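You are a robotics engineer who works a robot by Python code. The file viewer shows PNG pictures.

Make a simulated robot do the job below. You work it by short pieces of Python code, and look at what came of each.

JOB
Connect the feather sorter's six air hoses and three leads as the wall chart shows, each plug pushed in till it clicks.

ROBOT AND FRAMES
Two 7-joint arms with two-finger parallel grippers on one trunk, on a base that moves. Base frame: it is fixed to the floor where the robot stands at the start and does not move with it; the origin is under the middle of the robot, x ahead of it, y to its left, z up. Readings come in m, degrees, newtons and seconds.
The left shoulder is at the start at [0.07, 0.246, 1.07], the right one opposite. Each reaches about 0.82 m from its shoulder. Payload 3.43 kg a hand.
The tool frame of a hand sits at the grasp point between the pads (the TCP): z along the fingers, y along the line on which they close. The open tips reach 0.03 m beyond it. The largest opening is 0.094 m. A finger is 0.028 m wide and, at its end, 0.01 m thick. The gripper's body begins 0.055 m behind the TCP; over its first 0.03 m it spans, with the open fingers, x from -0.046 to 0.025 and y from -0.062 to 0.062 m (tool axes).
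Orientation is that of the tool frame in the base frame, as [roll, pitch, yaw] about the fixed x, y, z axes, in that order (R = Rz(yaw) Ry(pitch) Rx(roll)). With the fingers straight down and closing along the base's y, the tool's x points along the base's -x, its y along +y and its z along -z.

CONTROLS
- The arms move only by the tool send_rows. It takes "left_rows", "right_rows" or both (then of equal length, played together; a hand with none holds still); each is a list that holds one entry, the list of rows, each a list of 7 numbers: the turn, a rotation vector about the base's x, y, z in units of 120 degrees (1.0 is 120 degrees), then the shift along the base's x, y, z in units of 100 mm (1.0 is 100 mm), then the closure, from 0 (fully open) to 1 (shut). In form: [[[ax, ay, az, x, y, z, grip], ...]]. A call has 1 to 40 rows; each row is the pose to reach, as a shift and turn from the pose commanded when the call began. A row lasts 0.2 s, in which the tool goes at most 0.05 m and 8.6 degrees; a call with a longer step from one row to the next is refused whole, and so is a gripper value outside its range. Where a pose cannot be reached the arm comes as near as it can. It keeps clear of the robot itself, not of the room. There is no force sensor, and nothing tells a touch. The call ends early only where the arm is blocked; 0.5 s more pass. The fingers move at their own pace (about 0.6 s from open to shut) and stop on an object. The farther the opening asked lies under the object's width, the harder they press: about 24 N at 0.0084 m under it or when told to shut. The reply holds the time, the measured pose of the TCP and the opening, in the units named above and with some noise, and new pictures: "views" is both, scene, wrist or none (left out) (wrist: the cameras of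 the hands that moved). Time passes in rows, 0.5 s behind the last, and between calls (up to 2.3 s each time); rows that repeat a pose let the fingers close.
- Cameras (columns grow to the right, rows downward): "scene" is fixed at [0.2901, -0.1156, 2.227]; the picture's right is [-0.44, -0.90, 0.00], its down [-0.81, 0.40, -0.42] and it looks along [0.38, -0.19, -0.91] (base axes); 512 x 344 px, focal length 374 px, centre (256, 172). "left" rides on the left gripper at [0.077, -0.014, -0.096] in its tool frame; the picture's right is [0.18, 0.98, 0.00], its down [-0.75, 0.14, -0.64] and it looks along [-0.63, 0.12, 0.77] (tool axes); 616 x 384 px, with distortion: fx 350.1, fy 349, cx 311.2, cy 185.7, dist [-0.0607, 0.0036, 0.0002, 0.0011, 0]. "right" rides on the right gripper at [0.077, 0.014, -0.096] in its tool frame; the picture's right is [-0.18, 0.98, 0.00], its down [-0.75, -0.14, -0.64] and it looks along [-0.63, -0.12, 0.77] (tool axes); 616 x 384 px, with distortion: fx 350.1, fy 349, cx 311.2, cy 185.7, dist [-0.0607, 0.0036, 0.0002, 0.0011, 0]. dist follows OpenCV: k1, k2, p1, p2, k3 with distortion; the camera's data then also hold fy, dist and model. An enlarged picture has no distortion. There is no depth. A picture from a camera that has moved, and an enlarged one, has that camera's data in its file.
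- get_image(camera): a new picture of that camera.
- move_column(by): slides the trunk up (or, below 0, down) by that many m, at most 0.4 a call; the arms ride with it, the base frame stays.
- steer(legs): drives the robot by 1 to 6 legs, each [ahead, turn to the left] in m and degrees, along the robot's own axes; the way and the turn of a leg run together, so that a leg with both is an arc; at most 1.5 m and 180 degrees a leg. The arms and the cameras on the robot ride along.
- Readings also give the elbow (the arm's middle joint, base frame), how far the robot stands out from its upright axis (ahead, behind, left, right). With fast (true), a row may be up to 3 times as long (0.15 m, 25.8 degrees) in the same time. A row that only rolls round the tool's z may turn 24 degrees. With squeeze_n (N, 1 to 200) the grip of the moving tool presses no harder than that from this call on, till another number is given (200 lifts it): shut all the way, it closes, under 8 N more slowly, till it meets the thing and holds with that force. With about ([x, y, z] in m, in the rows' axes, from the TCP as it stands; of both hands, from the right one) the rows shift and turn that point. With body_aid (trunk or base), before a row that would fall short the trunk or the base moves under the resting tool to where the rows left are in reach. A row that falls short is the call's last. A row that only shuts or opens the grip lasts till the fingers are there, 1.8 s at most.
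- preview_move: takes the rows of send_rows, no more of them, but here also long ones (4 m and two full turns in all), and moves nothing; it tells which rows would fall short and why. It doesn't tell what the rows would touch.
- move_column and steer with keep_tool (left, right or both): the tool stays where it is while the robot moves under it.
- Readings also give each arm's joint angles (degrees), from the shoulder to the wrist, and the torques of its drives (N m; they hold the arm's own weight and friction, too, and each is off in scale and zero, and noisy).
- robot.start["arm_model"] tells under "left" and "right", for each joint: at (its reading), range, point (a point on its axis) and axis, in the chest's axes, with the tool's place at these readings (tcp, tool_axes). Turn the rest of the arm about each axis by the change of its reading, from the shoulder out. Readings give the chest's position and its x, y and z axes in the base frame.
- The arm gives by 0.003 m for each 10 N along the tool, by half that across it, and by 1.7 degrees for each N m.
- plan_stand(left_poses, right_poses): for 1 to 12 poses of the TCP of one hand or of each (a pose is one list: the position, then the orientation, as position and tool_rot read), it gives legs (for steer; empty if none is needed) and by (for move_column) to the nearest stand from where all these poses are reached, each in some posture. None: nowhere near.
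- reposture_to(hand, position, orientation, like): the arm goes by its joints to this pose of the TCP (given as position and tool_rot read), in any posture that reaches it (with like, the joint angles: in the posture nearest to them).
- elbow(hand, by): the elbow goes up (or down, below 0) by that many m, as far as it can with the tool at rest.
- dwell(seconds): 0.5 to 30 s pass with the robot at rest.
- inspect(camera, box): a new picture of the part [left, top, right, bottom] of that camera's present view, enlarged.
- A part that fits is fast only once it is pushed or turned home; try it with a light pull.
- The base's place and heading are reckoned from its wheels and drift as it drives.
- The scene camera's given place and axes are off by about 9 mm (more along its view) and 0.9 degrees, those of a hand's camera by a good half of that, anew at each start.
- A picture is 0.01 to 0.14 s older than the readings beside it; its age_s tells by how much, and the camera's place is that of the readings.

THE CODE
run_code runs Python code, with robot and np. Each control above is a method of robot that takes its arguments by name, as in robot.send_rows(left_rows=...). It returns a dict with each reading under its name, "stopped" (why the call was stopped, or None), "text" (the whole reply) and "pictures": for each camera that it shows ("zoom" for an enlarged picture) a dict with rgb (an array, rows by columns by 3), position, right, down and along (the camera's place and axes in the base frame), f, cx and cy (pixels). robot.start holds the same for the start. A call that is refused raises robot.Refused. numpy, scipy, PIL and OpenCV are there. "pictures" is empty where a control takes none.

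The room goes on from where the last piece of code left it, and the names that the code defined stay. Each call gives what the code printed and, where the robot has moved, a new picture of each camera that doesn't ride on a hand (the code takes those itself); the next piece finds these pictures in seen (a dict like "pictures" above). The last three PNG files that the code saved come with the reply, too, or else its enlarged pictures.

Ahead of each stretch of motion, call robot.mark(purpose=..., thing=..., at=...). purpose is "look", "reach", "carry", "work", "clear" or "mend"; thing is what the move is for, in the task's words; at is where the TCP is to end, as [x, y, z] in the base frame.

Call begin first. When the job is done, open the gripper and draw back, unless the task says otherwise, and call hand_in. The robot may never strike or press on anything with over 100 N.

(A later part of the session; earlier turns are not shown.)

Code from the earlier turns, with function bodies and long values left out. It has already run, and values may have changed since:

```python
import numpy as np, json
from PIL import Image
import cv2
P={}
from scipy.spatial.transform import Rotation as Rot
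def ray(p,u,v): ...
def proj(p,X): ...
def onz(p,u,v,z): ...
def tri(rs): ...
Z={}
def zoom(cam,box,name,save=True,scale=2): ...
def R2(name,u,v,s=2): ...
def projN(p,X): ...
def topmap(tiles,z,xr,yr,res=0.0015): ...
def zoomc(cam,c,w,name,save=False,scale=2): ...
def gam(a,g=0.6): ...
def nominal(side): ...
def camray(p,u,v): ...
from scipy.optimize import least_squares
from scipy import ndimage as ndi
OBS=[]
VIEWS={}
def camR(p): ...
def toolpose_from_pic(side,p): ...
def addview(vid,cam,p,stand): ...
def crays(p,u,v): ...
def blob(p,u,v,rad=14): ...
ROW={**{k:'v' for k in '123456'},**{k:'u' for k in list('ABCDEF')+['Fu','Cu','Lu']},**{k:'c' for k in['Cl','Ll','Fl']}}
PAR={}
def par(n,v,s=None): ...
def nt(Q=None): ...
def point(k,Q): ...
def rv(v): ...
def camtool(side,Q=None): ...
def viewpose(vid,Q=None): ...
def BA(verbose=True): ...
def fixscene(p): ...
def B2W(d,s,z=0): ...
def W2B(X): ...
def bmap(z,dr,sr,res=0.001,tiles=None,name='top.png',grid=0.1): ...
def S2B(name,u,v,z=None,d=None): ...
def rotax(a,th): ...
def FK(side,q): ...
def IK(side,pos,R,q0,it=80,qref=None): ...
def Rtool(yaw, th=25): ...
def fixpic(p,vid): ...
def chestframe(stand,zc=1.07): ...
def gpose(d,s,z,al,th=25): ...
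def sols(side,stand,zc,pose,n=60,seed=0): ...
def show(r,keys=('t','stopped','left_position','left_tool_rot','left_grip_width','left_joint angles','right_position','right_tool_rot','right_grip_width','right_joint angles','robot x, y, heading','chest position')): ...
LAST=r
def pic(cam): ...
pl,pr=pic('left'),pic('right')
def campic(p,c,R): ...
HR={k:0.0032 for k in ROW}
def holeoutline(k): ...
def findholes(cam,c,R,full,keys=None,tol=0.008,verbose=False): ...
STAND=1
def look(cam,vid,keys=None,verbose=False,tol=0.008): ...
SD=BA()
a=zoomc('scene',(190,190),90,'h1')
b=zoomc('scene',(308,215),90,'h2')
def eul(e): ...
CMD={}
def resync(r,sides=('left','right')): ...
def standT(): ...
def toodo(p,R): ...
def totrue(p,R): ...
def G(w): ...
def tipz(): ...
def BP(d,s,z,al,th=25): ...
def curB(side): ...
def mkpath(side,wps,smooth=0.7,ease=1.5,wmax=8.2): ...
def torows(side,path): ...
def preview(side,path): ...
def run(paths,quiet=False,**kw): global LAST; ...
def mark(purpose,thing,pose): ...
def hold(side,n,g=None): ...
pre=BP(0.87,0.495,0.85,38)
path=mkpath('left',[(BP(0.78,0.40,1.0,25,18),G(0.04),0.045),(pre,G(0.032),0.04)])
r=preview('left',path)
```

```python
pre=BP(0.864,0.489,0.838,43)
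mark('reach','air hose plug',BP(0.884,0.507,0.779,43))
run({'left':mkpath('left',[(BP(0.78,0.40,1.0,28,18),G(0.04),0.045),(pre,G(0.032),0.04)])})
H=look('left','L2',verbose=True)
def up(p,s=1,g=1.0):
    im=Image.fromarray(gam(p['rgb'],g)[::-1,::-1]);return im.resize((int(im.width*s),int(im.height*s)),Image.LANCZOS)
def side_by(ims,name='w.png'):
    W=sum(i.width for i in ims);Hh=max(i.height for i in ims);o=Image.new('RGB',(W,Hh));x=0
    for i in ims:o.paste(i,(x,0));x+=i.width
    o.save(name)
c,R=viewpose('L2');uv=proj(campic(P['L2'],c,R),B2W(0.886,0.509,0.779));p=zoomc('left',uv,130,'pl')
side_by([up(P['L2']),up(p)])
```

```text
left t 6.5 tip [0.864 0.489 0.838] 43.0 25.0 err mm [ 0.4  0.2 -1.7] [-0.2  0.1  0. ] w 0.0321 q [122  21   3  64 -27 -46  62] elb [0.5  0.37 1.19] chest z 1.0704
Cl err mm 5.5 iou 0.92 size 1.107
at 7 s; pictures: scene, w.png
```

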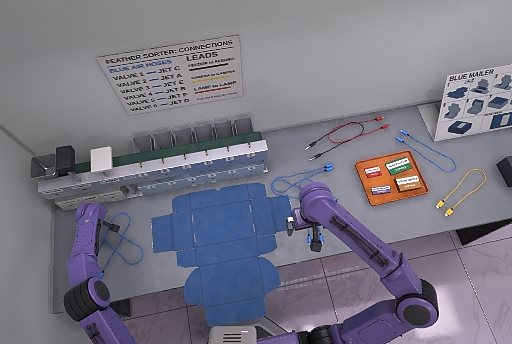

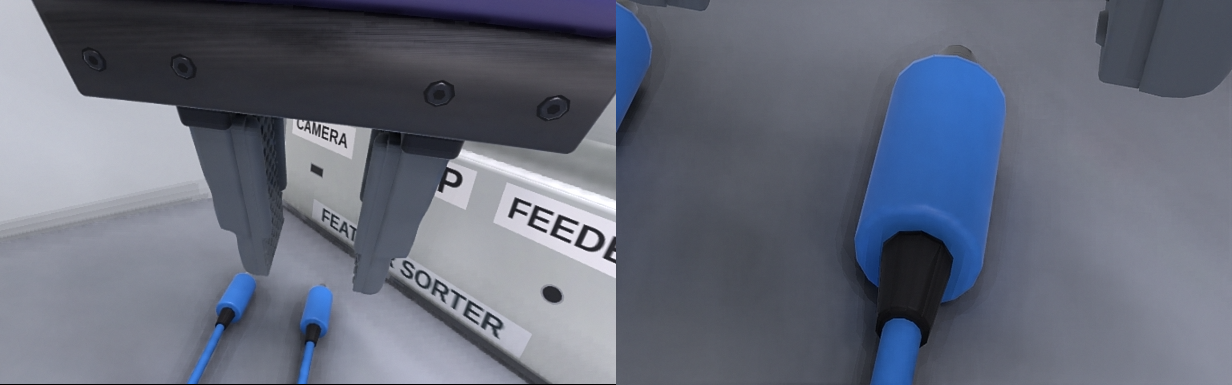

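```python
HR.update({k:0.0034 for k in '123456ABCDEF'});HR.update(Fl=0.0039,Fu=0.0039,Ll=0.0023,Lu=0.0023)
OBS[:]=[o for o in OBS if o[0]!='L2']
c,R=viewpose('L2');H=findholes('left',c,R,P['L2'],tol=0.015,verbose=True)
for k,xy in H.items(): OBS.append(('L2',k,xy,0.5/2000))
SD=BA()
for k in['cam_left','fing','phi','dz_v','dz_u','dz_c','zc','st_1','v_L2']: print(k,PAR[k],SD[k])
SHAPE={'blue':dict(r=0.00725,L=0.026,pin=0.0095,r1=0.0043,r2=0.003,Lr=0.010),'black':dict(r=0.00725,L=0.028,pin=0.030,r1=0.0043,r2=0.003,Lr=0.010),'red':dict(r=0.00725,L=0.028,pin=0.013,r1=0.0043,r2=0.003,Lr=0.010)}
def score(rgb,col):
    a=rgb.astype(np.float32)+4;r,g,b=a[...,0],a[...,1],a[...,2]
    if col=='blue': return np.clip(((b-r)/(b+r)-0.30)/0.22,0,1)
    if col=='red': return np.clip(((r-g)/(r+g)-0.15)/0.25,0,1)
    if col=='yellow': return np.clip((((r+g)/2-b)/((r+g)/2+b)-0.1)/0.2,0,1)
    return np.clip((75-a.max(-1))/25,0,1)
AA=np.linspace(0,2*np.pi,48,endpoint=False)
def parts(X,Rp,sh):
    "X: centre of the front face; Rp: columns pin axis, left, up"
    a,l,u=Rp.T;cir=np.cos(AA)[:,None]*l+np.sin(AA)[:,None]*u;L=sh['L']
    if 'r' in sh:
        r=sh['r'];body=np.vstack([X+a*x+cir*q for x,q in[(0,r-0.0002),(-0.0003,r),(-L+0.0012,r),(-L+0.00035,r-0.00035),(-L,r-0.0012)]])
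    else:
        f=sh['f'];sp=Rot.random(120,random_state=1).apply([1,0,0])*f
        body=np.vstack([X+a*x+l*y+u*z+sp@Rp.T for x in(-f,-L+f) for y in(-sh['w']+f,sh['w']-f) for z in(-sh['h']+f,sh['h']-f)])
    rel=np.vstack([X-a*L+cir*sh['r1'],X-a*(L+sh['Lr'])+cir*sh['r2']]);return body,rel
from scipy.spatial import ConvexHull
def hull(p,Xs):
    u,v,_=projN(p,Xs);uv=np.stack([u,v],1);h=ConvexHull(uv);return uv[h.vertices],h.equations
def sdist(eq,pts): return (pts@eq[:,:2].T+eq[:,2]).max(1)
def samp(poly,step):
    q=np.vstack([poly,poly[:1]]);d=np.r_[0,np.cumsum(np.linalg.norm(np.diff(q,axis=0),axis=1))];s=np.arange(0,d[-1],step)
    f=lambda s:np.stack([np.interp(s%d[-1],d,q[:,0]),np.interp(s%d[-1],d,q[:,1])],1)
    t=f(s+1.5)-f(s-1.5);t/=np.linalg.norm(t,axis=1)[:,None];return f(s),np.stack([t[:,1],-t[:,0]],1)
def Rplug(yaw,pitch=0,roll=0): return Rot.from_euler('ZYX',[yaw,-pitch,roll]).as_matrix()
def edges(p,pts,nr,rng,col,other=None):
    s=np.arange(-rng-4,rng+4.01,0.5);q=pts[:,None,:]+s[None,:,None]*nr[:,None,:]
    im=cv2.GaussianBlur(p['rgb'].astype(np.float32),(0,0),0.7);h,w=im.shape[:2]
    pr=cv2.remap(im,q[...,0].astype(np.float32),q[...,1].astype(np.float32),cv2.INTER_LINEAR,borderMode=cv2.BORDER_REPLICATE)
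    sc=score(pr,col);k=np.arange(8,len(s)-8);gr=np.linalg.norm(pr[:,k+2]-pr[:,k-2],axis=2)
    ins=(sc[:,k-5]+sc[:,k-8])/2;outs=(sc[:,k+5]+sc[:,k+8])/2
    val=np.sqrt(gr)*np.clip(ins-0.35,0,1)*(1.25-outs)*np.exp(-0.5*(s[k]/(rng*0.9))**2)
    i=val.argmax(1);ar=np.arange(len(pts));out=[];ok=[]
    for a_,i_ in zip(ar,i):
        lo,hi=max(i_-4,0),min(i_+5,len(k));g=gr[a_,lo:hi];wv=np.clip(g-0.5*g.max(),0,None)+1e-9
        e=pts[a_]+nr[a_]*(wv@s[k][lo:hi]/wv.sum());out.append(e);ok.append(val[a_,i_]>0.55 and g.max()>9 and 3<e[0]<w-4 and 3<e[1]<h-4)
    return np.array(out),np.array(ok)
def fitplug(ps,X0,yaw0,col='blue',sig=(0.01,0.01,0.003,0.3,0.05,0.05),free=(),coarse=0.012,pitch0=0,occ=None,F=np.eye(3),rngs=(14,8,5,3,3),extra=None):
    "ps: pictures with true camera poses. F: axes in which place offsets and angles are given"
    sh=dict(SHAPE[col]);x=np.zeros(6+len(free))
    def mod(x):
        s=dict(sh)
        for i,k in enumerate(free): s[k]=sh[k]+x[6+i]
        return X0+F@x[:3],F@Rplug(yaw0+x[3],pitch0+x[4],x[5]),s
    if coarse:
        p=ps[0];best=None;h,w=p['rgb'].shape[:2];sb=score(p['rgb'],col);sk=score(p['rgb'],'black');dist=np.linalg.norm(X0-p['position']);px=p['f']/dist;pad=int(coarse*px)
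        for dy in np.radians([-12,-6,0,6,12]) if sig[3]>0.15 else [0]:
            xx=x.copy();xx[3]=dy;xx[:3]=(Rplug(yaw0+dy)-Rplug(yaw0))[:,0]*sh['L']*0.7
            b,r=[hull(p,q)[0] for q in parts(*mod(xx))];mb=np.zeros((h,w),np.uint8);mr=mb.copy();cv2.fillPoly(mb,[b.astype(np.int32)],1);cv2.fillPoly(mr,[r.astype(np.int32)],1)
            band=(cv2.dilate(mb|mr,np.ones((int(px*0.003)|1,)*2,np.uint8))>0)&~((mb|mr)>0)
            pd=lambda a:cv2.copyMakeBorder(a,pad,pad,pad,pad,cv2.BORDER_CONSTANT,value=0)
            m=cv2.matchTemplate(pd(sb),((mb>mr)*1.0-band*1.0).astype(np.float32),cv2.TM_CCORR)+cv2.matchTemplate(pd(sk),(mr*1.5-(mb>mr)*(0 if col=='black' else 1.0)).astype(np.float32),cv2.TM_CCORR)
            j=np.unravel_index(m.argmax(),m.shape)
            if best is None or m.max()>best[0]: best=(m.max(),xx,np.array([j[1]-pad,j[0]-pad]))
        x=best[1];Xc=mod(x)[0];o,d=ray(p,*(proj(p,Xc)+best[2]));nn=F[:,2];x[:3]=F.T@(o+d*((Xc-o)@nn)/(d@nn)-X0)
    sg=np.r_[sig,[0.002]*len(free)]
    for rng in rngs:
        E=[]
        for ip,p in enumerate(ps):
            X,Rp,s=mod(x);hb,hr=[hull(p,q) for q in parts(X,Rp,s)];px=p['f']/np.linalg.norm(X-p['position']);rg=max(rng*min(px/9000,1.3),2)
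            behind=(p['position']-X)@Rp[:,0]<0
            for j,(hh,oth,cl) in enumerate(((hb,hr,col),(hr,hb,'black'))):
                pts,nr=samp(hh[0],max(px*0.0005,1.5));keep=np.ones(len(pts),bool)
                if j==0 or not behind or col=='black': keep&=sdist(oth[1],pts)>px*0.0006
                hose=hull(p,np.vstack([X-Rp[:,0]*(s['L']+s['Lr']+l_)+(np.cos(AA)[:,None]*Rp[:,1]+np.sin(AA)[:,None]*Rp[:,2])*q_ for l_,q_ in((0,0.0024),(0.012,0.004))]))
                keep&=sdist(hose[1],pts)>0
                if occ is not None: keep&=~occ(p,pts)
                if keep.sum()==0: continue
                e,ok=edges(p,pts[keep],nr[keep],rg,cl);E.append((ip,j,e[ok]))
        def res(x):
            pa=parts(*mod(x));out=[sdist(hull(ps[ip],pa[j])[1],e)/(1.5 if j==0 else 2.5) for ip,j,e in E if len(e)]
            return np.concatenate(out+[x/sg]+([extra(*mod(x))] if extra else []))
        ne=sum(len(e[2]) for e in E)
        def rho(z):
            r=np.empty((3,len(z)));t=1+z;r[0]=np.log(t);r[1]=1/t;r[2]=-1/t**2;r[0,ne:]=z[ne:];r[1,ne:]=1;r[2,ne:]=0;return r
        so=least_squares(res,x,x_scale=sg,loss=rho,f_scale=max(rng/4,0.8),diff_step=None);x=so.x
    X,Rp,s=mod(x);rr=so.fun[:ne];ims=[]
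    for ip,p in enumerate(ps):
        im=p['rgb'].copy()
        for q in parts(X,Rp,s): cv2.polylines(im,[np.round(hull(p,q)[0]*16).astype(np.int32)],True,(255,255,0),1,cv2.LINE_AA,4)
        for i_,j,e in E:
            if i_==ip:
                for q in e: cv2.circle(im,(int(q[0]*16),int(q[1]*16)),16,(255,0,255),-1,cv2.LINE_AA,4)
        ims.append(dict(p,rgb=im))
    return dict(X=X,R=Rp,sh=s,x=x,n=ne,inl=int((np.abs(rr)<1).sum()),ims=ims,yaw=yaw0+x[3],pitch=pitch0+x[4])
c,R=viewpose('L2');pz=campic(Z['pl'],c,R)
a0=PAR['phi'][0]+np.radians(43)
f=fitplug([pz],B2W(0.895,0.518,0.779),a0,sig=(0.01,0.01,0.01,0.3,0.001,0.01),free=('L','r1','r2','Lr'))
print(W2B(f['X']),np.degrees(f['yaw']-PAR['phi'][0]),f['sh'],f['n'],f['inl'])
side_by([up(f['ims'][0],1.5)])
```

```text
Cl err mm 5.5 iou 0.92 size 1.107
Fl err mm 9.4 iou 0.95 size 1.038
rms 0.24661945477019026 worst [(('S', 'k6'), array([-0.2,  1. ])), (('S', 'k3'), array([ 0.4, -0.7])), (('S', 'k1'), array([-0.5, -0.6])), (('S', 'k9b'), array([-0.6,  0.1]))]
finger res [ 0.1  0.5  0.2  0.5  0.1 -0.3 -0.2 -0.7  0.2  0.2 -0.1 -0.5 -0.2 -0.4 -0.1  0.7]
cam_left [-0.0026  0.0047  0.0012 -0.0073  0.0013 -0.0037] [0.0005 0.0005 0.0017 0.0027 0.0026 0.0025]
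fing [0.0134 0.0283] [0.0002 0.0016]
phi [-0.2604] [0.0032]
dz_v [0.9398 0.8286] [0.002  0.0024]
dz_u [0.94   0.9437] [0.0019 0.0022]
dz_c [0.9397 0.8289] [0.002  0.0023]
zc [0.7819] [0.0026]
st_1 [ 0.0014  0.0041 -0.0003 -0.0011  0.0004  0.0047] [0.0014 0.0015 0.0009 0.0016 0.0018 0.0028]
v_L2 [ 0.0001 -0.0001 -0.001   0.0005  0.0005 -0.0009] [0.0009 0.0009 0.001  0.0024 0.0029 0.0028]
[0.8944 0.5168 0.7816] 42.68026974478234 {'r': 0.00725, 'L': np.float64(0.026638958195894104), 'pin': 0.0095, 'r1': np.float64(0.004080160605987656), 'r2': np.float64(0.002728522400938974), 'Lr': np.float64(0.010401681080660783)} 218 218
at 7 s; pictures: w.png
```

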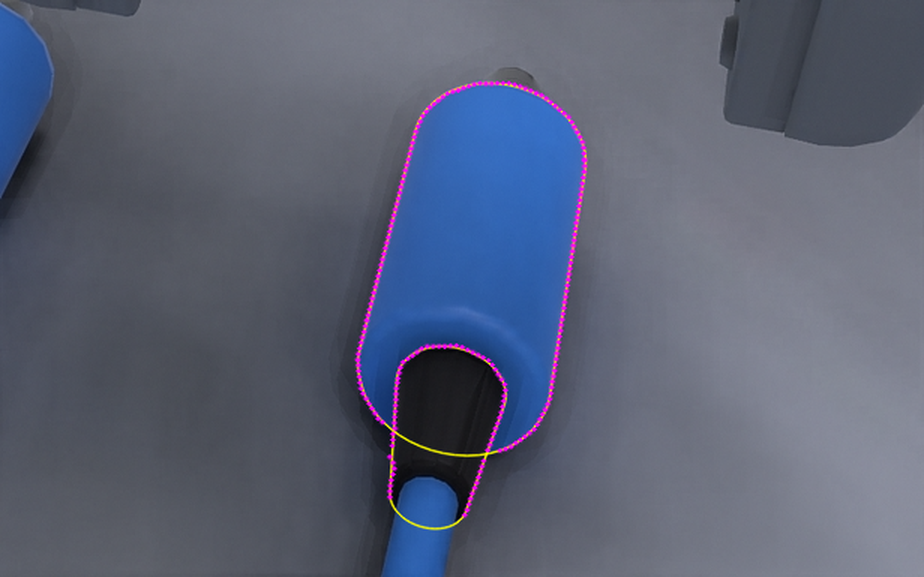

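```python
print([round(float(PAR['s_'+a][0]-PAR['s_'+b][0]),4) for a,b in [('1','2'),('2','3'),('3','4'),('4','5'),('5','6'),('Fu','Cu'),('Cu','Lu'),('Cl','Ll'),('Ll','Fl'),('Fl','1'),('Lu','A')]])
c,R=viewpose('L2');p=campic(zoomc('left',(616-470,384-335),130,'foot'),c,R)
im=gam(p['rgb'],0.7).copy()
for z,colr in((0.774,(255,0,0)),(0.779,(0,255,0)),(0.784,(0,0,255))):
    for s in np.arange(0.40,0.5,0.004):
        q=proj(p,B2W(PAR['dz_c'][0],s,z));cv2.circle(im,(int(q[0]),int(q[1])),1,colr,-1)
SHAPE['blue'].update(r=0.007,L=0.0257,r1=0.00394,r2=0.00263,Lr=0.010)
ps_=fixscene(zoomc('scene',proj(fixscene(P['scene']),B2W(0.77,-0.44,0.786)),86,'tmp'))
c,R=viewpose('R1');pr_=campic(zoomc('right',proj(campic(P['R1'],c,R),B2W(0.632,-0.307,0.786)),104,'tmp'),c,R)
f2=fitplug([pr_],B2W(0.618,-0.303,0.786),PAR['phi'][0]+np.radians(172),sig=(0.01,0.01,0.0003,0.3,0.001,0.01),free=('r','L'),rngs=(8,6,6))
print(W2B(f2['X']),np.degrees(f2['yaw']-PAR['phi'][0]),f2['sh'],f2['n'],f2['inl'])
side_by([up(dict(rgb=im)),up(f2['ims'][0])])
```

```text
[0.0802, 0.0801, 0.0801, 0.0803, 0.0801, 0.1003, 0.1001, 0.08, 0.0802, 0.1601, 0.1203]
[ 0.6158 -0.301   0.786 ] 170.75612944900735 {'r': np.float64(0.006858672382401361), 'L': np.float64(0.026198704637320526), 'pin': 0.0095, 'r1': 0.00394, 'r2': 0.00263, 'Lr': 0.01} 188 188
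at 7 s; pictures: w.png
```

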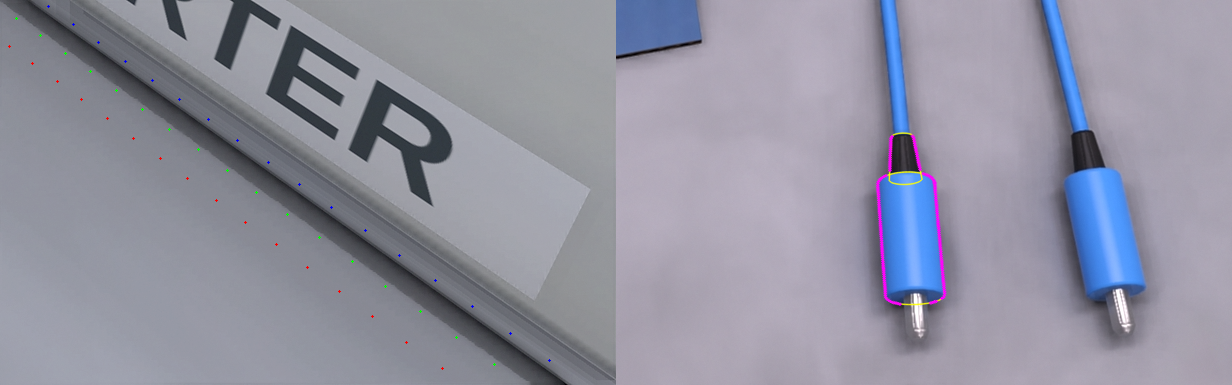

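```python
OFF={**{k:(-0.08*i,0) for i,k in enumerate('123456')},**{k:(-0.08*i,0.115) for i,k in enumerate('ABCDEF')},'Fl':(0.16,0),'Ll':(0.24,0),'Cl':(0.32,0),'Lu':(0.12,0.115),'Cu':(0.22,0.115),'Fu':(0.32,0.115)}
par('org',[PAR['dz_v'][0],PAR['s_1'][0],PAR['dz_v'][1]])
for k in list(PAR):
    if k.startswith('dz_') or k.startswith('s_'): del PAR[k]
def point(k,Q):
    if k in OFF:
        n,t=nt(Q);d,s,z=Q['org'];return n*d+t*(s+OFF[k][0])+[0,0,z+OFF[k][1]]
    v=Q['p_'+k]
    return np.r_[v,Q['zc']] if len(v)==2 else v
SD=BA()
for k in['cam_left','cam_right','fing','phi','org','zc','st_1','v_L2']: print(k,PAR[k],SD[k])
def bench(): return PAR['org'][2]-0.05
SHAPE['blue'].update(r=0.00697,L=0.0258)
c,R=viewpose('L2');pz=campic(Z['pl'],c,R)
f=fitplug([pz],B2W(0.895,0.518,0.786),a0,sig=(0.01,0.01,0.01,0.3,0.001,0.01),free=('L','r1','r2','Lr'))
print(W2B(f['X']),bench(),np.degrees(f['yaw']-PAR['phi'][0]),f['sh'],f['n'],f['inl'])
def truetool(vid):
    c,R=viewpose(vid);ct,Rc=camtool(VIEWS[vid]['cam']);Rt=R@Rc.T;return c-Rt@ct,Rt
pt,Rt=truetool('L2');print(W2B(pt+tipz()*Rt[:,2]),curB('left'),np.degrees(Rot.from_matrix(Rt@totrue(*CMD['left'][:2])[1].T).as_rotvec()))
print('plug in tool',Rt.T@(f['X']-pt))
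```

```text
rms 0.2602426971941424 worst [(('S', 'k6'), array([-0.1,  1. ])), (('S', 'k3'), array([ 0.5, -0.8])), (('S', 'k1'), array([-0.4, -0.7])), (('L1', 'Cu'), array([0.6, 0.3]))]
finger res [ 0.3  0.6  0.3  0.5 -0.  -0.3 -0.2 -0.7  0.   0.2 -0.3 -0.4 -0.2 -0.4 -0.1  0.7]
cam_left [-0.0026  0.0046  0.0007 -0.0073  0.0014 -0.0036] [0.0004 0.0004 0.0016 0.0022 0.0024 0.0022]
cam_right [-0.0005 -0.0031 -0.0008 -0.0073 -0.     -0.0058] [0.0005 0.0005 0.0017 0.003  0.0026 0.0024]
fing [0.0134 0.028 ] [0.0002 0.0016]
phi [-0.261] [0.0028]
org [0.9385 0.2635 0.83  ] [0.0011 0.0018 0.0017]
zc [0.7834] [0.002]
st_1 [ 0.001   0.0045 -0.0003 -0.001  -0.      0.0045] [0.0012 0.0014 0.0008 0.0014 0.0016 0.0027]
v_L2 [-0.0001 -0.0004 -0.0006  0.0005  0.0003 -0.0008] [0.0009 0.0008 0.0008 0.0023 0.0029 0.0027]
[0.8892 0.5126 0.7879] 0.7799714273410782 42.69449121593338 {'r': 0.00697, 'L': np.float64(0.025652672160081495), 'pin': 0.0095, 'r1': np.float64(0.003926139403586724), 'r2': np.float64(0.0026238673878833958), 'Lr': np.float64(0.009929375804299114)} 211 211
[0.862  0.4907 0.8385] (array([0.8617, 0.4902, 0.8386]), np.float64(43.0), np.float64(25.0)) [-0.1505  0.2548  0.072 ]
plug in tool [-0.0105 -0.0026  0.0885]
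at 7 s; pictures: none, as the robot has not moved
```

```python
SHAPE['blue'].update(r=0.0070,L=0.0258,r1=0.00395,r2=0.00264)
def yawof(R): y=R[:,1];return np.arctan2(-y[0],y[1])
def wrap(a): return (a+np.pi)%(2*np.pi)-np.pi
def relpose(side,pt,Rt,tip,yaw):
    "commanded pose that takes the fingertips from the measured tool pose (pt,Rt) to tip, with heading yaw"
    Rs,_=standT();p0,R0,_g=CMD[side];dR=rotax([0,0,1],wrap(yaw-yawof(Rt)))
    pn=tip-tipz()*(dR@Rt)[:,2];return p0+Rs.T@(pn-pt),dR@R0
def grasp(side,pt,Rt,f,back=0.015,dz=-0.0005,w=0.032,dy=0.0):
    a=f['R'][:,0].copy();a[2]=0;a/=np.linalg.norm(a);tip=f['X']-f['R'][:,0]*back+[0,0,dz]+dy*np.cross([0,0,1],a)
    g=relpose(side,pt,Rt,tip,np.arctan2(a[1],a[0]));ab=(g[0]-g[1][:,2]*0.018,g[1])
    path=mkpath(side,[(ab,G(w),0.025),(g,None,0.012)],smooth=0.4);path+=[path[-1]]+[(g[0],g[1],1.0)]
    return g,path
g,path=grasp('left',pt,Rt,f)
mark('reach','air hose plug',g);r=run({'left':path});print(r['left_joint torques'])
p=pic('left')
def toolcam(side,p): 
    c,R=camtool(side);return campic(p,c,R)
uv=proj(toolcam('left',p),[0,0,tipz()]);z=zoomc('left',uv,150,'ih')
side_by([up(p),up(z,1,0.8)])
```

```text
left t 8.4 tip [0.8778 0.502  0.7874] 42.6 25.0 err mm [ 1.3  1.5 -1.3] [-0.1  0.  -0.1] w 0.0124 q [111  22   6  53 -25 -45  58] elb [0.52 0.38 1.14] chest z 1.0704
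[17.79, -1.79, 2.14, -4.8, -0.29, 0.04, -0.04]
at 9 s; pictures: scene, w.png
```

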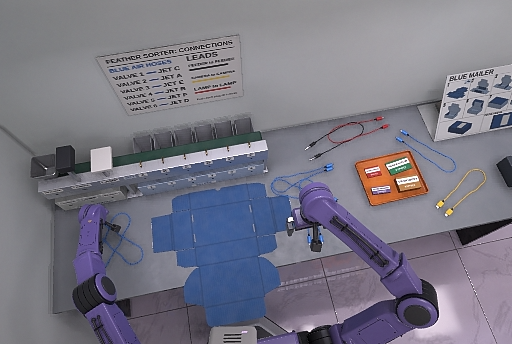

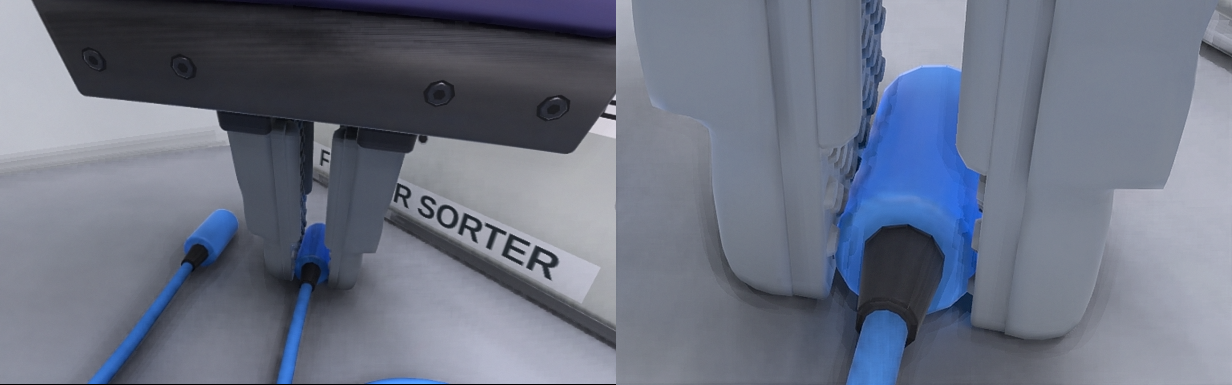

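```python
def Ftool(th=25): return Rtool(0,th).T   # columns: pin direction, left, up, in tool axes
INH={}
def inhand(side,col='blue',back=0.015,th=25,w=None,coarse=0.003,free=(),prev=None):
    F=Ftool(th);tipc=np.array([0,0,tipz()]);X0=tipc+F[:,0]*back if prev is None else prev['X']
    p=toolcam(side,pic(side));z=toolcam(side,zoomc(side,proj(p,tipc-F[:,0]*0.005),130,'ih'))
    hw=(w or LAST[side+'_grip_width'])/2;boxes=[]
    for sy in(-1,1):
        boxes.append(np.array([[x,sy*y,zz] for x in(-0.0145,0.0145) for y in(hw-0.0008,hw+0.02) for zz in(-0.03,tipz()+0.0003)]))
        boxes.append(np.array([[x,sy*y,zz] for x in(0.010,0.0155) for y in(hw-0.0022,hw+0.02) for zz in(-0.03,0.0105)]))
    def occ(p,pts): return np.any([sdist(hull(p,b)[1],pts)<0 for b in boxes],0)
    f=fitplug([z],X0,0,col,sig=(0.003,0.0005,0.003,0.02,0.1,0.02),F=F,occ=occ,coarse=coarse,rngs=(14,10,6,3,3),free=free,pitch0=0 if prev is None else prev['pitch'])
    f['rel']=F.T@(f['X']-tipc);INH[side]=f
    print('in hand: front mm',(f['rel']*1e3).round(2),'yaw,pitch',np.degrees([f['yaw'],f['pitch']]).round(2),'edges',f['n'],f['inl'])
    return f
f=inhand('left');side_by([up(f['ims'][0],1.5,0.8)])
H=look('left','L3',verbose=True,tol=0.012)
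```

```text
in hand: front mm [14.83  0.06 -0.5 ] yaw,pitch [-0.3   0.09] edges 85 85
Ll err mm 0.9 iou 0.82 size 0.904
at 9 s; pictures: w.png
```

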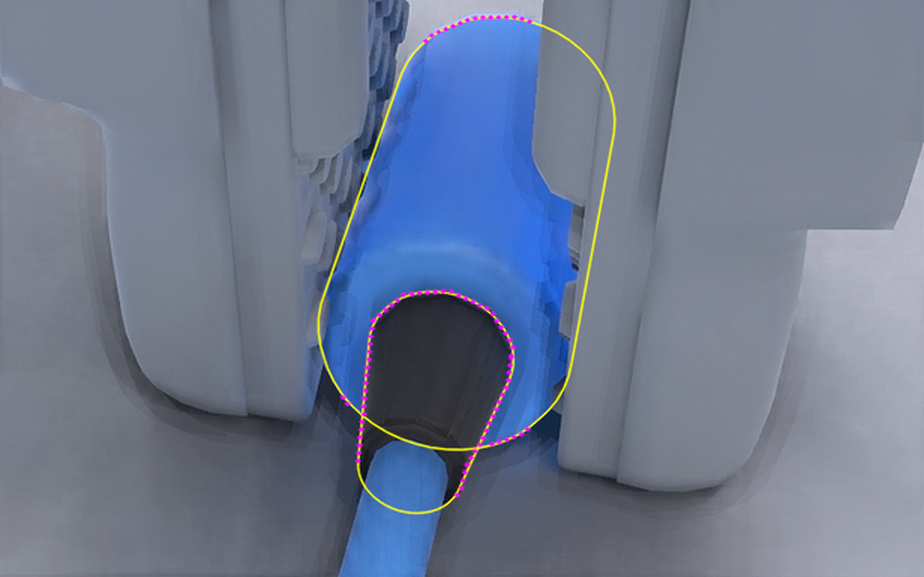

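```python
OBS[:]=[o for o in OBS if o[0]!='L3'];del VIEWS['L3'];del PAR['v_L3']
def sockB(k): return W2B(point(k,PAR))
def presock(side,k,gap=0.026,rel=None,th=25):
    d,s,z=sockB(k);rel=INH[side]['rel'] if rel is None else rel
    return BP(d-gap-rel[0],s+(-0.0025 if side=='left' else 0.0025),z-rel[2],0,th)
pre=presock('left','1')
mark('carry','air hose plug to valve 1',pre)
path=mkpath('left',[(BP(0.868,0.492,0.825,42),None,0.02),(BP(0.855,0.36,0.845,12),None,0.04),(BP(0.87,0.275,0.835,0),None,0.03),(pre,None,0.02)])
run({'left':path})
f=inhand('left',prev=INH['left'],coarse=0)
H=look('left','L4',verbose=True,tol=0.012)
side_by([up(P['L4']),up(f['ims'][0],1,0.8)])
```

```text
left t 11.5 tip [0.8977 0.261  0.8305] 0.0 25.0 err mm [-1.6  1.7 -2.2] [-0.4 -0.   0.2] w 0.0124 q [120  14  22  69 -34 -40  37] elb [0.52 0.33 1.18] chest z 1.068
in hand: front mm [14.34  0.09  0.08] yaw,pitch [-0.08  0.62] edges 85 85
2 err mm 1.6 iou 0.97 size 0.965
Fl err mm 1.7 iou 0.96 size 0.954
at 11 s; pictures: scene, w.png
```

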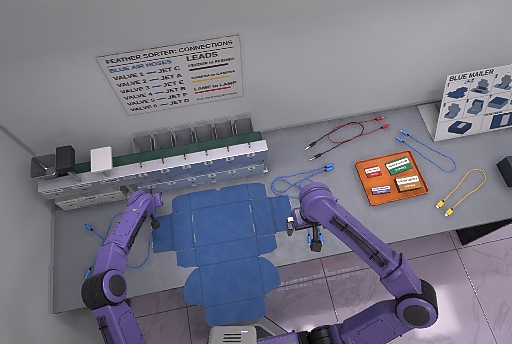

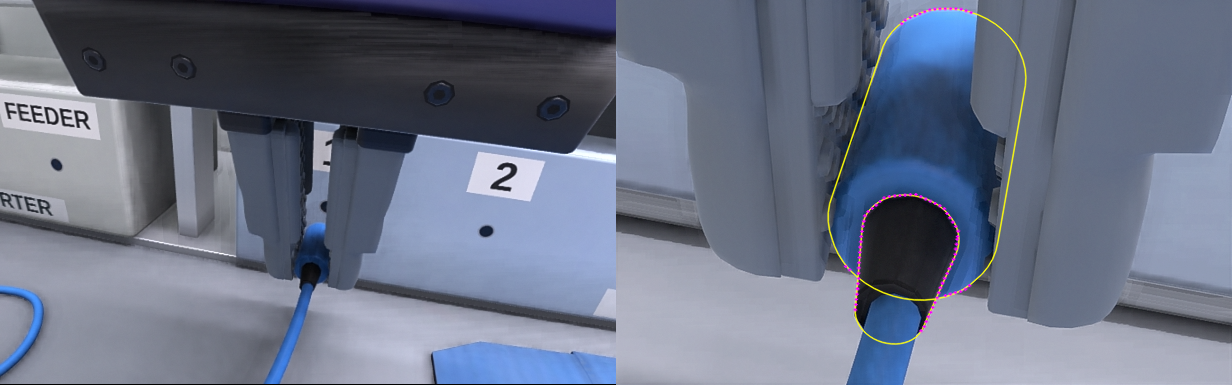

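```python
def fingerboxes(w):
    hw=w/2;boxes=[]
    for sy in(-1,1):
        boxes.append(np.array([[x,sy*y,zz] for x in(-0.0145,0.0145) for y in(hw-0.0008,hw+0.013) for zz in(-0.04,tipz()+0.0003)]))
        boxes.append(np.array([[x,sy*y,zz] for x in(-0.0155,0.0155) for y in(hw-0.0022,hw+0.019) for zz in(-0.05,0.0105)]))
    return boxes
HR.update({k:0.0033 for k in '123456ABCDEF'});HR.update(Fl=0.0037,Fu=0.0037,Ll=0.0022,Lu=0.0022)
RECT=[0.0073,0.0029]
USED=set()
def holesd(k,q,dr=0):
    if k in('Cl','Cu'):
        e=np.abs(q)-(np.array(RECT)+dr);return np.linalg.norm(np.maximum(e,0),axis=1)+np.minimum(e.max(1),0)
    return np.linalg.norm(q,axis=1)-HR[k]-dr
def holepts(k):
    if k in('Cl','Cu'):
        a,b=RECT;x=np.linspace(-a,a,22)[1:-1];y=np.linspace(-b,b,10)[1:-1]
        return np.array([(u,s*b) for u in x for s in(-1,1)]+[(s*a,v) for v in y for s in(-1,1)]),np.array([(0,s) for u in x for s in(-1,1)]+[(s,0) for v in y for s in(-1,1)],float)
    c=np.stack([np.cos(AA),np.sin(AA)],1);return c*HR[k],c
def locate(side,keys=None,held=None,skip=(),prior=None,verbose=True,tol=0.012):
    "true tool pose from the socket holes in view; returns (pt,Rt,pictures)"
    full=pic(side);pr,Rr=toolpose_from_pic(side,full);p0,R0=totrue(pr,Rr)
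    if prior is not None: p0,R0=prior
    ct,Rc=camtool(side);n,t=nt();U=np.array([0,0,1.]);keys=[k for k in(keys or OFF) if k not in USED and k not in skip]
    def pose(x): return p0+x[:3],rv(x[3:6])@R0
    def cam(x): p,R=pose(x);return p+R@ct,R@Rc
    x=np.zeros(6);H=findholes(side,*cam(x),full,keys,tol)
    sg=np.array([0.004]*3+[0.0025]*3)
    if H:
        def r0(x):
            c,R=cam(x);o=[]
            for k,xy in H.items(): d=R.T@(point(k,PAR)-c);o.append((d[:2]/d[2]-xy)/0.001)
            return np.concatenate(o+[x/sg])
        x=least_squares(r0,x,x_scale=sg,loss='soft_l1').x
    c,R=cam(x);fp=campic(full,c,R);ZZ={};boxes=fingerboxes(LAST[side+'_grip_width'])
    if held is not None: boxes=boxes+list(parts(held['X'],held['R'],held['sh']))+[np.vstack([held['X']+held['R'][:,0]*l+(np.cos(AA)[:,None]*held['R'][:,1]+np.sin(AA)[:,None]*held['R'][:,2])*0.0034 for l in(0,held['sh']['pin'])])]
    boxes.append(np.array([[xx,y,zz] for xx in(-0.046,0.026) for y in(-0.062,0.062) for zz in(-0.09,-0.052)]))
    for k in keys:
        X=point(k,PAR);dc=R.T@(X-c)
        if dc[2]<0.05 or abs(dc[0]/dc[2])>0.93 or abs(dc[1]/dc[2])>0.58: continue
        uv=proj(fp,X)
        if 8<uv[0]<608 and 8<uv[1]<376: ZZ[k]=zoomc(side,uv,104,'tmp')
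    for rng in(0.002 if H else 0.003,0.001,0.0006):
        c,R=cam(x);E={}
        for k,z in ZZ.items():
            p=campic(z,c,R);q,nr=holepts(k);X=point(k,PAR);s=np.arange(-rng-0.0005,rng+0.0005,0.00004)
            Q=q[:,None,:]+s[None,:,None]*nr[:,None,:];u,v,_=projN(p,X+Q[...,:1]*t+Q[...,1:]*U)
            g=cv2.remap(cv2.GaussianBlur(z['rgb'].astype(np.float32).mean(2),(0,0),0.8),u.astype(np.float32),v.astype(np.float32),cv2.INTER_LINEAR)
            gr=g[:,8:]-g[:,:-8];sm=s[4:-4];lo=g[:,:-8];val=gr/(lo+15);i=val[:,8:-8].argmax(1)+8;pts=[];tp=toolcam(side,z);hs=[hull(tp,b)[1] for b in boxes]
            for a,j in enumerate(i):
                if val[a,j]<0.2: continue
                w=np.clip(gr[a,j-6:j+7]-0.5*gr[a,j],0,None);so=w@sm[j-6:j+7]/w.sum();e=q[a]+so*nr[a];uv=proj(p,X+e[0]*t+e[1]*U)
                if 3<uv[0]<612 and 3<uv[1]<380 and all(sdist(h,uv[None])[0]>2 for h in hs): pts.append(uv)
            if len(pts)>=10: E[k]=np.array(pts)
        ks=list(E)
        def res(y):
            c,R=cam(y);o=[]
            for i,k in enumerate(ks):
                z=ZZ[k];d=np.c_[(E[k]-[z['cx'],z['cy']])/z['f'],np.ones(len(E[k]))]@R.T;X=point(k,PAR);W=c+d*(((X-c)@n)/(d@n))[:,None]-X
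                o.append(holesd(k,np.c_[W@t,W[:,2]],y[6+i])/0.00015)
            return np.concatenate(o+[y[:6]/sg,y[6:]/np.array([0.00004 if k in '123456ABCDEF' else 0.00015 for k in ks])])
        ne=sum(len(e) for e in E.values())
        def rho(z):
            r=np.empty((3,len(z)));t_=1+z;r[0]=np.log(t_);r[1]=1/t_;r[2]=-1/t_**2;r[0,ne:]=z[ne:];r[1,ne:]=1;r[2,ne:]=0;return r
        so=least_squares(res,np.r_[x,np.zeros(len(ks))],x_scale=np.r_[sg,[1e-4]*len(ks)],loss=rho,f_scale=rng/0.0008);x=so.x[:6]
    c,R=cam(x);ims={};o=0;info=[]
    for i,k in enumerate(ks):
        z=ZZ[k];im=gam(z['rgb'],0.8).copy();p=campic(z,c,R);q,_=holepts(k);X=point(k,PAR);u,v,_=projN(p,X+q[:,:1]*t+q[:,1:]*U)
        for a in zip(u,v): cv2.circle(im,(int(a[0]*16),int(a[1]*16)),14,(255,255,0),-1,cv2.LINE_AA,4)
        cc=np.round(proj(p,X)).astype(int);ims[k]=Image.fromarray(im).crop((cc[0]-96,cc[1]-64,cc[0]+96,cc[1]+64)).rotate(180)
        rr=so.fun[o:o+len(E[k])];o+=len(E[k]);info.append(f"{k}:{(np.abs(rr)<1).sum()}/{len(rr)} dr{so.x[6+i]*1e3:+.2f}")
    if verbose: print('holes',' '.join(info),'| shift mm',(W2B(x[:3])*1e3).round(1),'deg',np.degrees(W2B(x[3:])).round(2))
    return dict(p=pose(x)[0],R=pose(x)[1],ims=ims,full=full,n=len(ks),keys=ks)
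def pinoff(L,f,k):
    X=L['p']+L['R']@f['X'];a=L['R']@f['R'][:,0];b=W2B(a);o=W2B(X-point(k,PAR));tp=W2B(X+a*f['sh']['pin']-point(k,PAR))
    print('front - socket mm',(o*1e3).round(2),'pin tip',(tp*1e3).round(2),'yaw,pitch',np.degrees([np.arctan2(b[1],b[0]),np.arcsin(b[2])]).round(2));return o,a
def col_of(ims):
    ims=list(ims)[:3];o=Image.new('RGB',(192,384))
    for i,m in enumerate(ims): o.paste(m,(0,128*i))
    return o
Lc=locate('left',held=INH['left']);pinoff(Lc,INH['left'],'1');side_by(list(Lc['ims'].values()))
```

```text
holes 1:20/20 dr-0.00 2:48/48 dr-0.02 Fl:48/48 dr+0.02 | shift mm [-0.3  1.1 -0.4] deg [0.08 0.02 0.05]
front - socket mm [-27.95  -0.41  -1.36] pin tip [-18.45  -0.37  -1.26] yaw,pitch [0.21 0.65]
at 11 s; pictures: w.png
```

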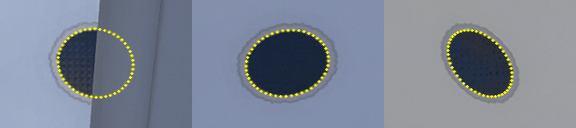

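```python
def aim(side,L,f,k,gap,gain=1.0,roll=False):
    "commanded pose that puts the plug's front face 'gap' before socket k, on its axis"
    n,t=nt();Rs,_=standT();p0,R0,_g=CMD[side];a=L['R']@f['R'][:,0];w=np.cross(a,n)*gain
    if roll: w=w+n*(np.cross(L['R']@f['R'][:,2],[0,0,1])@n)
    dR=rv(w);pn=point(k,PAR)-n*gap-dR@L['R']@f['X']
    return p0+Rs.T@(pn-L['p']),Rs.T@dR@Rs@R0
g=aim('left',Lc,INH['left'],'1',0.0115)
mark('work','air hose plug into valve 1',aim('left',Lc,INH['left'],'1',0))
r=run({'left':mkpath('left',[(g,None,0.008)])});print(r['left_joint torques'])
f=inhand('left',prev=INH['left'],coarse=0)
Lc=locate('left',held=f);pinoff(Lc,f,'1');side_by([up(Lc['full']),col_of(Lc['ims'].values())])
```

```text
left t 12.6 tip [0.9141 0.2614 0.832 ] -0.2 24.3 err mm [-0.6  0.1 -1.4] [-0.3 -0.2  0.4] w 0.0124 q [116  13  25  61 -32 -44  35] elb [0.52 0.33 1.17] chest z 1.068
[19.06, -0.13, 4.2, -5.28, -0.38, 0.32, -0.09]
in hand: front mm [14.82  0.11 -0.14] yaw,pitch [-0.1   0.83] edges 86 86
holes 2:48/48 dr-0.02 Fl:48/48 dr+0.01 | shift mm [-1.5  0.7 -0. ] deg [-0.06  0.02  0.01]
front - socket mm [-10.56  -0.04   0.96] pin tip [-1.06 -0.01  1.02] yaw,pitch [0.18 0.35]
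at 13 s; pictures: scene, w.png
```

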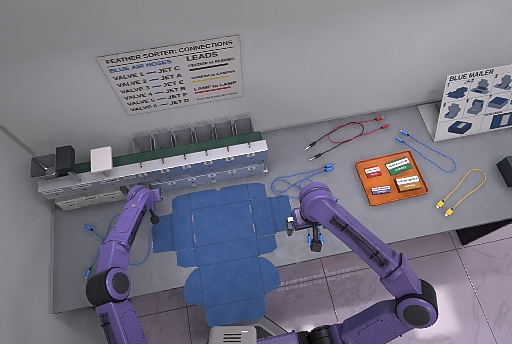

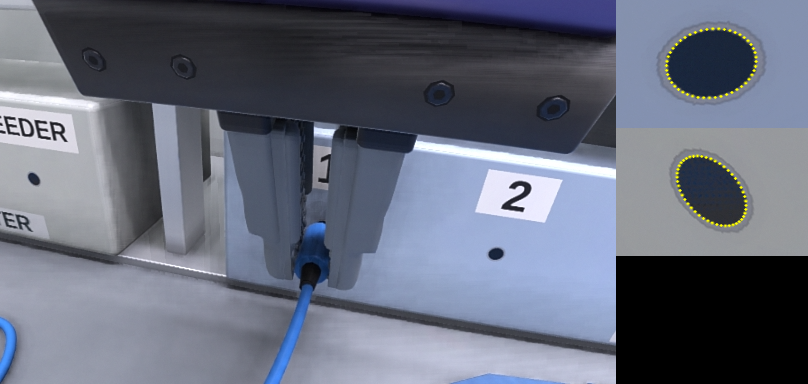

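```python
f=inhand('left',prev=INH['left'],coarse=0)
Lc=locate('left',held=f);pinoff(Lc,f,'1');print(Lc['full']['age_s'])
```

```text
in hand: front mm [14.85  0.11 -0.16] yaw,pitch [-0.1   0.84] edges 86 86
holes 2:48/48 dr-0.02 Fl:48/48 dr+0.01 | shift mm [-1.5  0.7 -0. ] deg [-0.06  0.02  0.01]
front - socket mm [-10.53  -0.03   0.95] pin tip [-1.03 -0.    1.01] yaw,pitch [0.19 0.36]
0.129
at 13 s; pictures: 178_zoom.png, 179_zoom.png, 180_zoom.png
```

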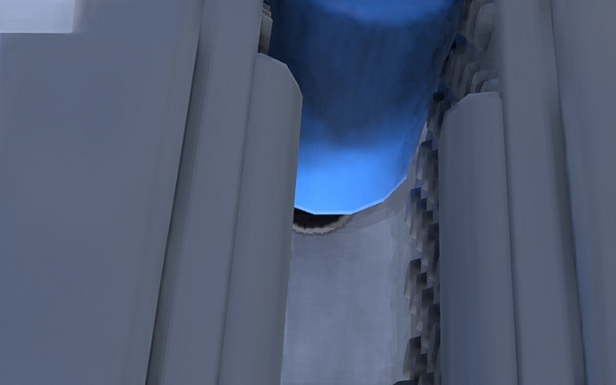

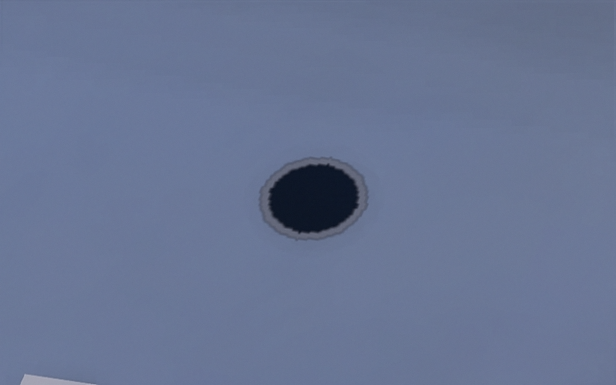

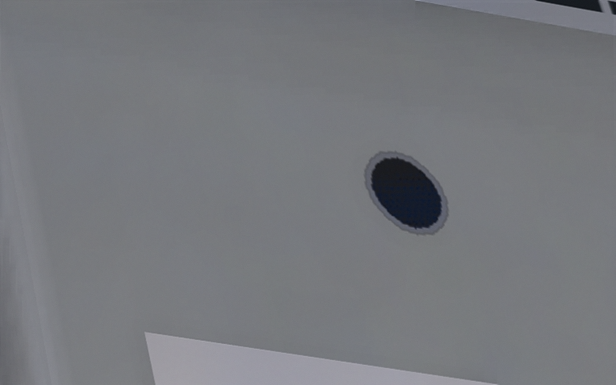

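```python
a=aim('left',Lc,f,'1',0.0095,gain=0.5);b=aim('left',Lc,f,'1',-0.0005,gain=0.5)
r=run({'left':mkpath('left',[(a,None,0.002),(b,None,0.003)],smooth=0.3)});print(r['left_joint torques'])
f=inhand('left',prev=INH['left'],coarse=0)
Lc=locate('left',held=f);pinoff(Lc,f,'1');side_by([up(Lc['full']),up(f['ims'][0],1,0.8)])
```

```text
left t 13.8 tip [0.9252 0.2615 0.8311] -0.3 24.2 err mm [-6.1  1.3  0.4] [0.  0.7 0.1] w 0.0124 q [113  13  27  56 -29 -48  33] elb [0.53 0.32 1.15] chest z 1.07
[21.17, 0.66, 5.39, -8.59, -0.61, 1.53, -0.1]
in hand: front mm [14.85  0.12 -0.15] yaw,pitch [-0.1   0.99] edges 85 85
holes 2:48/48 dr-0.02 Fl:48/48 dr+0.02 | shift mm [-0.8  1.7 -0.4] deg [ 0.01  0.01 -0.02]
front - socket mm [-4.28  0.16  0.31] pin tip [5.22 0.11 0.22] yaw,pitch [-0.32 -0.53]
at 14 s; pictures: scene, w.png
```

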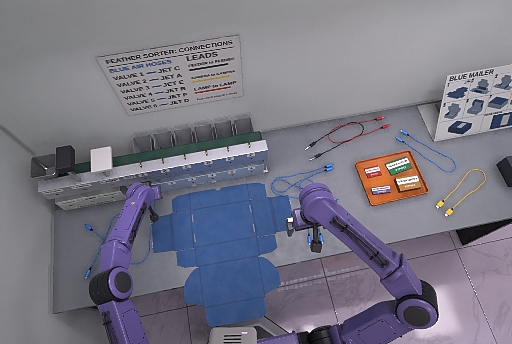

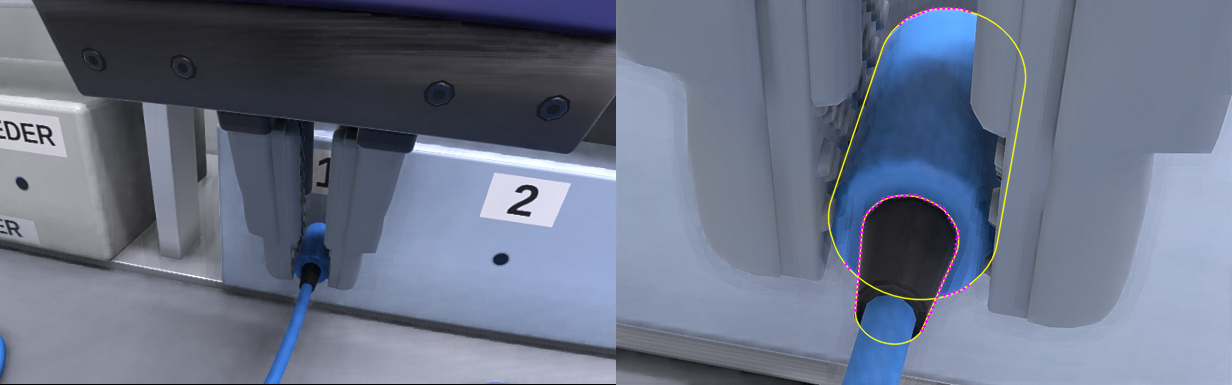

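```python
def force(side,tau0,r=None,verbose=True):
    r=r or LAST;q=r[side+'_joint angles'];p,R,pts,ax=FK(side,q);X=p+R[:,2]*tipz();C=np.array(r['chest axes']).T
    J=np.cross(ax,X-pts);dt=np.array(r[side+'_joint torques'])-tau0;w=1/np.array([0.8,0.8,0.5,0.5,0.12,0.12,0.1])
    F=np.linalg.lstsq(J*w[:,None],dt*w,rcond=None)[0]
    if verbose: print('push N (d,s,z)',W2B(C@F).round(1),'res',(dt-J@F).round(2))
    return W2B(C@F)
tau0=np.array([19.06,-0.13,4.2,-5.28,-0.38,0.32,-0.09]);force('left',tau0)
a=zoomc('scene',(150,198),86,'h1');side_by([Image.fromarray(gam(a['rgb'],0.75))])
```

```text
push N (d,s,z) [ 7.5 -0.5  1.6] res [-0.7   0.95  0.32 -0.52  0.08 -0.02 -0.01]
at 14 s; pictures: w.png
```

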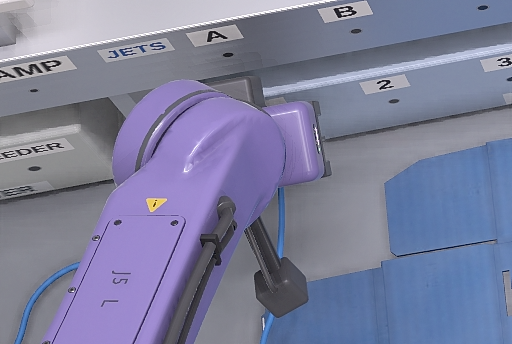

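```python
def nudge(side,dd,ds=0,dz=0,pitch=0):
    n,t=nt();Rs,_=standT();p0,R0,_g=CMD[side];dR=rv(Rs.T@(-t*np.radians(pitch)));tip=p0+R0[:,2]*tipz()
    return tip+Rs.T@(n*dd+t*ds+np.array([0,0,dz]))-(dR@R0)[:,2]*tipz(),dR@R0
r=run({'left':mkpath('left',[(nudge('left',0.007,pitch=0.6),None,0.003)])});force('left',tau0)
f=inhand('left',prev=INH['left'],coarse=0)
Lc=locate('left',held=f);pinoff(Lc,f,'1');side_by([up(Lc['full'])])
```

```text
left t 15.1 tip [0.9322 0.2615 0.8311] -0.3 24.8 err mm [-7.4  0.9 -0.2] [0.5 0.9 0. ] w 0.0124 q [112  12  27  54 -29 -49  32] elb [0.53 0.32 1.15] chest z 1.0691
push N (d,s,z) [15.2 -0.4  1.6] res [ 0.09  0.59  0.08  0.15  0.01  0.02 -0.06]
in hand: front mm [14.76  0.12 -0.08] yaw,pitch [-0.08  1.2 ] edges 85 85
holes 2:48/48 dr-0.01 Fl:48/48 dr+0.01 | shift mm [ 0.5  0.7 -1.1] deg [ 0.06  0.02 -0.06]
front - socket mm [0.19 0.29 0.25] pin tip [9.69 0.22 0.24] yaw,pitch [-0.38 -0.07]
at 15 s; pictures: scene, w.png
```

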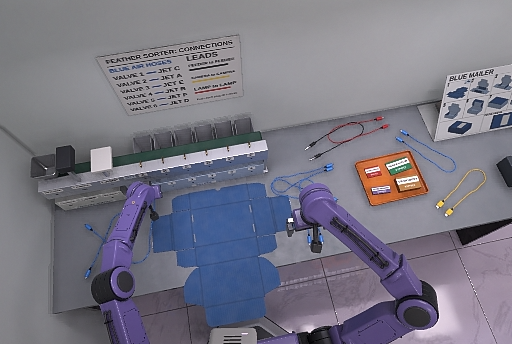

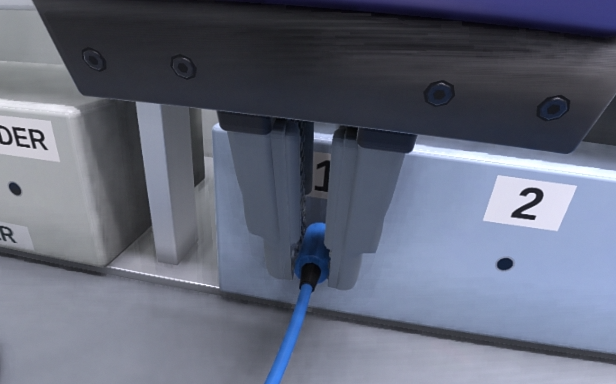

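```python
r=run({'left':mkpath('left',[(nudge('left',0.002),None,0.003)])});force('left',tau0)
f=inhand('left',prev=INH['left'],coarse=0);Lc=locate('left',held=f);pinoff(Lc,f,'1')
mark('work','light pull on the plug in valve 1',nudge('left',-0.012))
r=run({'left':mkpath('left',[(nudge('left',-0.012,pitch=-0.6),None,0.005)])});force('left',tau0)
f=inhand('left',prev=INH['left'],coarse=0);Lc=locate('left',held=f);pinoff(Lc,f,'1');side_by([up(Lc['full'],0.6)])
```

```text
left t 15.7 tip [0.9342 0.2615 0.8311] -0.3 24.8 err mm [-9.4  0.9 -0.2] [ 0.4  1.  -0. ] w 0.0124 q [111  12  27  54 -29 -49  32] elb [0.54 0.32 1.15] chest z 1.0686
push N (d,s,z) [17.1 -0.3  1.9] res [-0.31  0.28  0.09 -0.27  0.04 -0.01 -0.09]
in hand: front mm [14.82  0.11 -0.1 ] yaw,pitch [-0.1   1.25] edges 85 85
holes 2:48/48 dr-0.02 Fl:48/48 dr+0.02 | shift mm [-0.7  0.2 -0.5] deg [ 0.01  0.02 -0.04]
front - socket mm [0.45 0.08 0.11] pin tip [9.95 0.02 0.09] yaw,pitch [-0.32 -0.11]
left t 17.1 tip [0.9222 0.2615 0.8311] -0.3 24.2 err mm [ 1.9  0.9 -0.8] [-0.1 -0.6  0.1] w 0.0124 q [113  14  28  57 -33 -47  34] elb [0.53 0.32 1.16] chest z 1.0695
push N (d,s,z) [-8.5 -0.5  0.8] res [-0.19  0.73  0.18 -0.07  0.03  0.    0.05]
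in hand: front mm [14.7   0.12 -0.03] yaw,pitch [-0.08  1.25] edges 85 85
holes 2:48/48 dr-0.02 Fl:48/48 dr+0.02 | shift mm [ 0.2  2.  -0.2] deg [ 0.05  0.02 -0.06]
front - socket mm [0.37 0.02 0.1 ] pin tip [ 9.87 -0.01  0.24] yaw,pitch [-0.2   0.87]
at 17 s; pictures: scene, w.png
```

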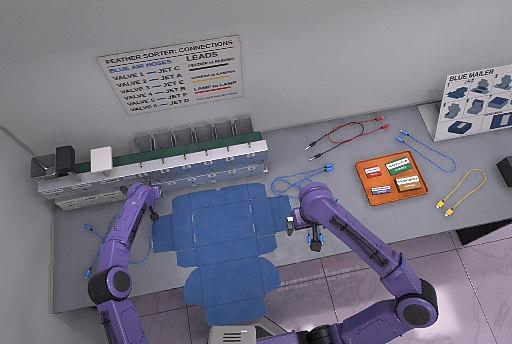

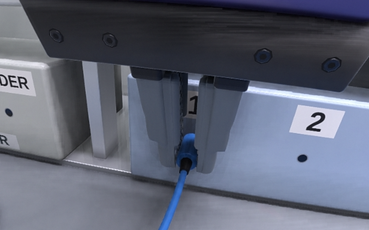

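```python
bmap(0.787,(0.58,0.94),(0.2,0.65),0.0007,grid=0.05)
def off(side,w=0.030,lift=0.05):
    "open, then draw back along the fingers and away from the face"
    p0,R0,_=CMD[side];n,t=nt();Rs,_=standT()
    return [(p0,R0,G(w))],(p0-R0[:,2]*lift-Rs.T@n*0.012,R0)
o,a=off('left')
for al in(150,-210):
    path=o+mkpath('left',[(a,G(0.03),0.025),(BP(0.78,0.38,0.92,al/2),G(0.032),0.045),(BP(0.665,0.485,0.845,al),None,0.04),(BP(0.64,0.50,0.787,al),None,0.04)]);preview('left',path)
```

```text
25 rows: every row is in reach
32 rows: every row is in reach
at 17 s; pictures: scene, top.png
```

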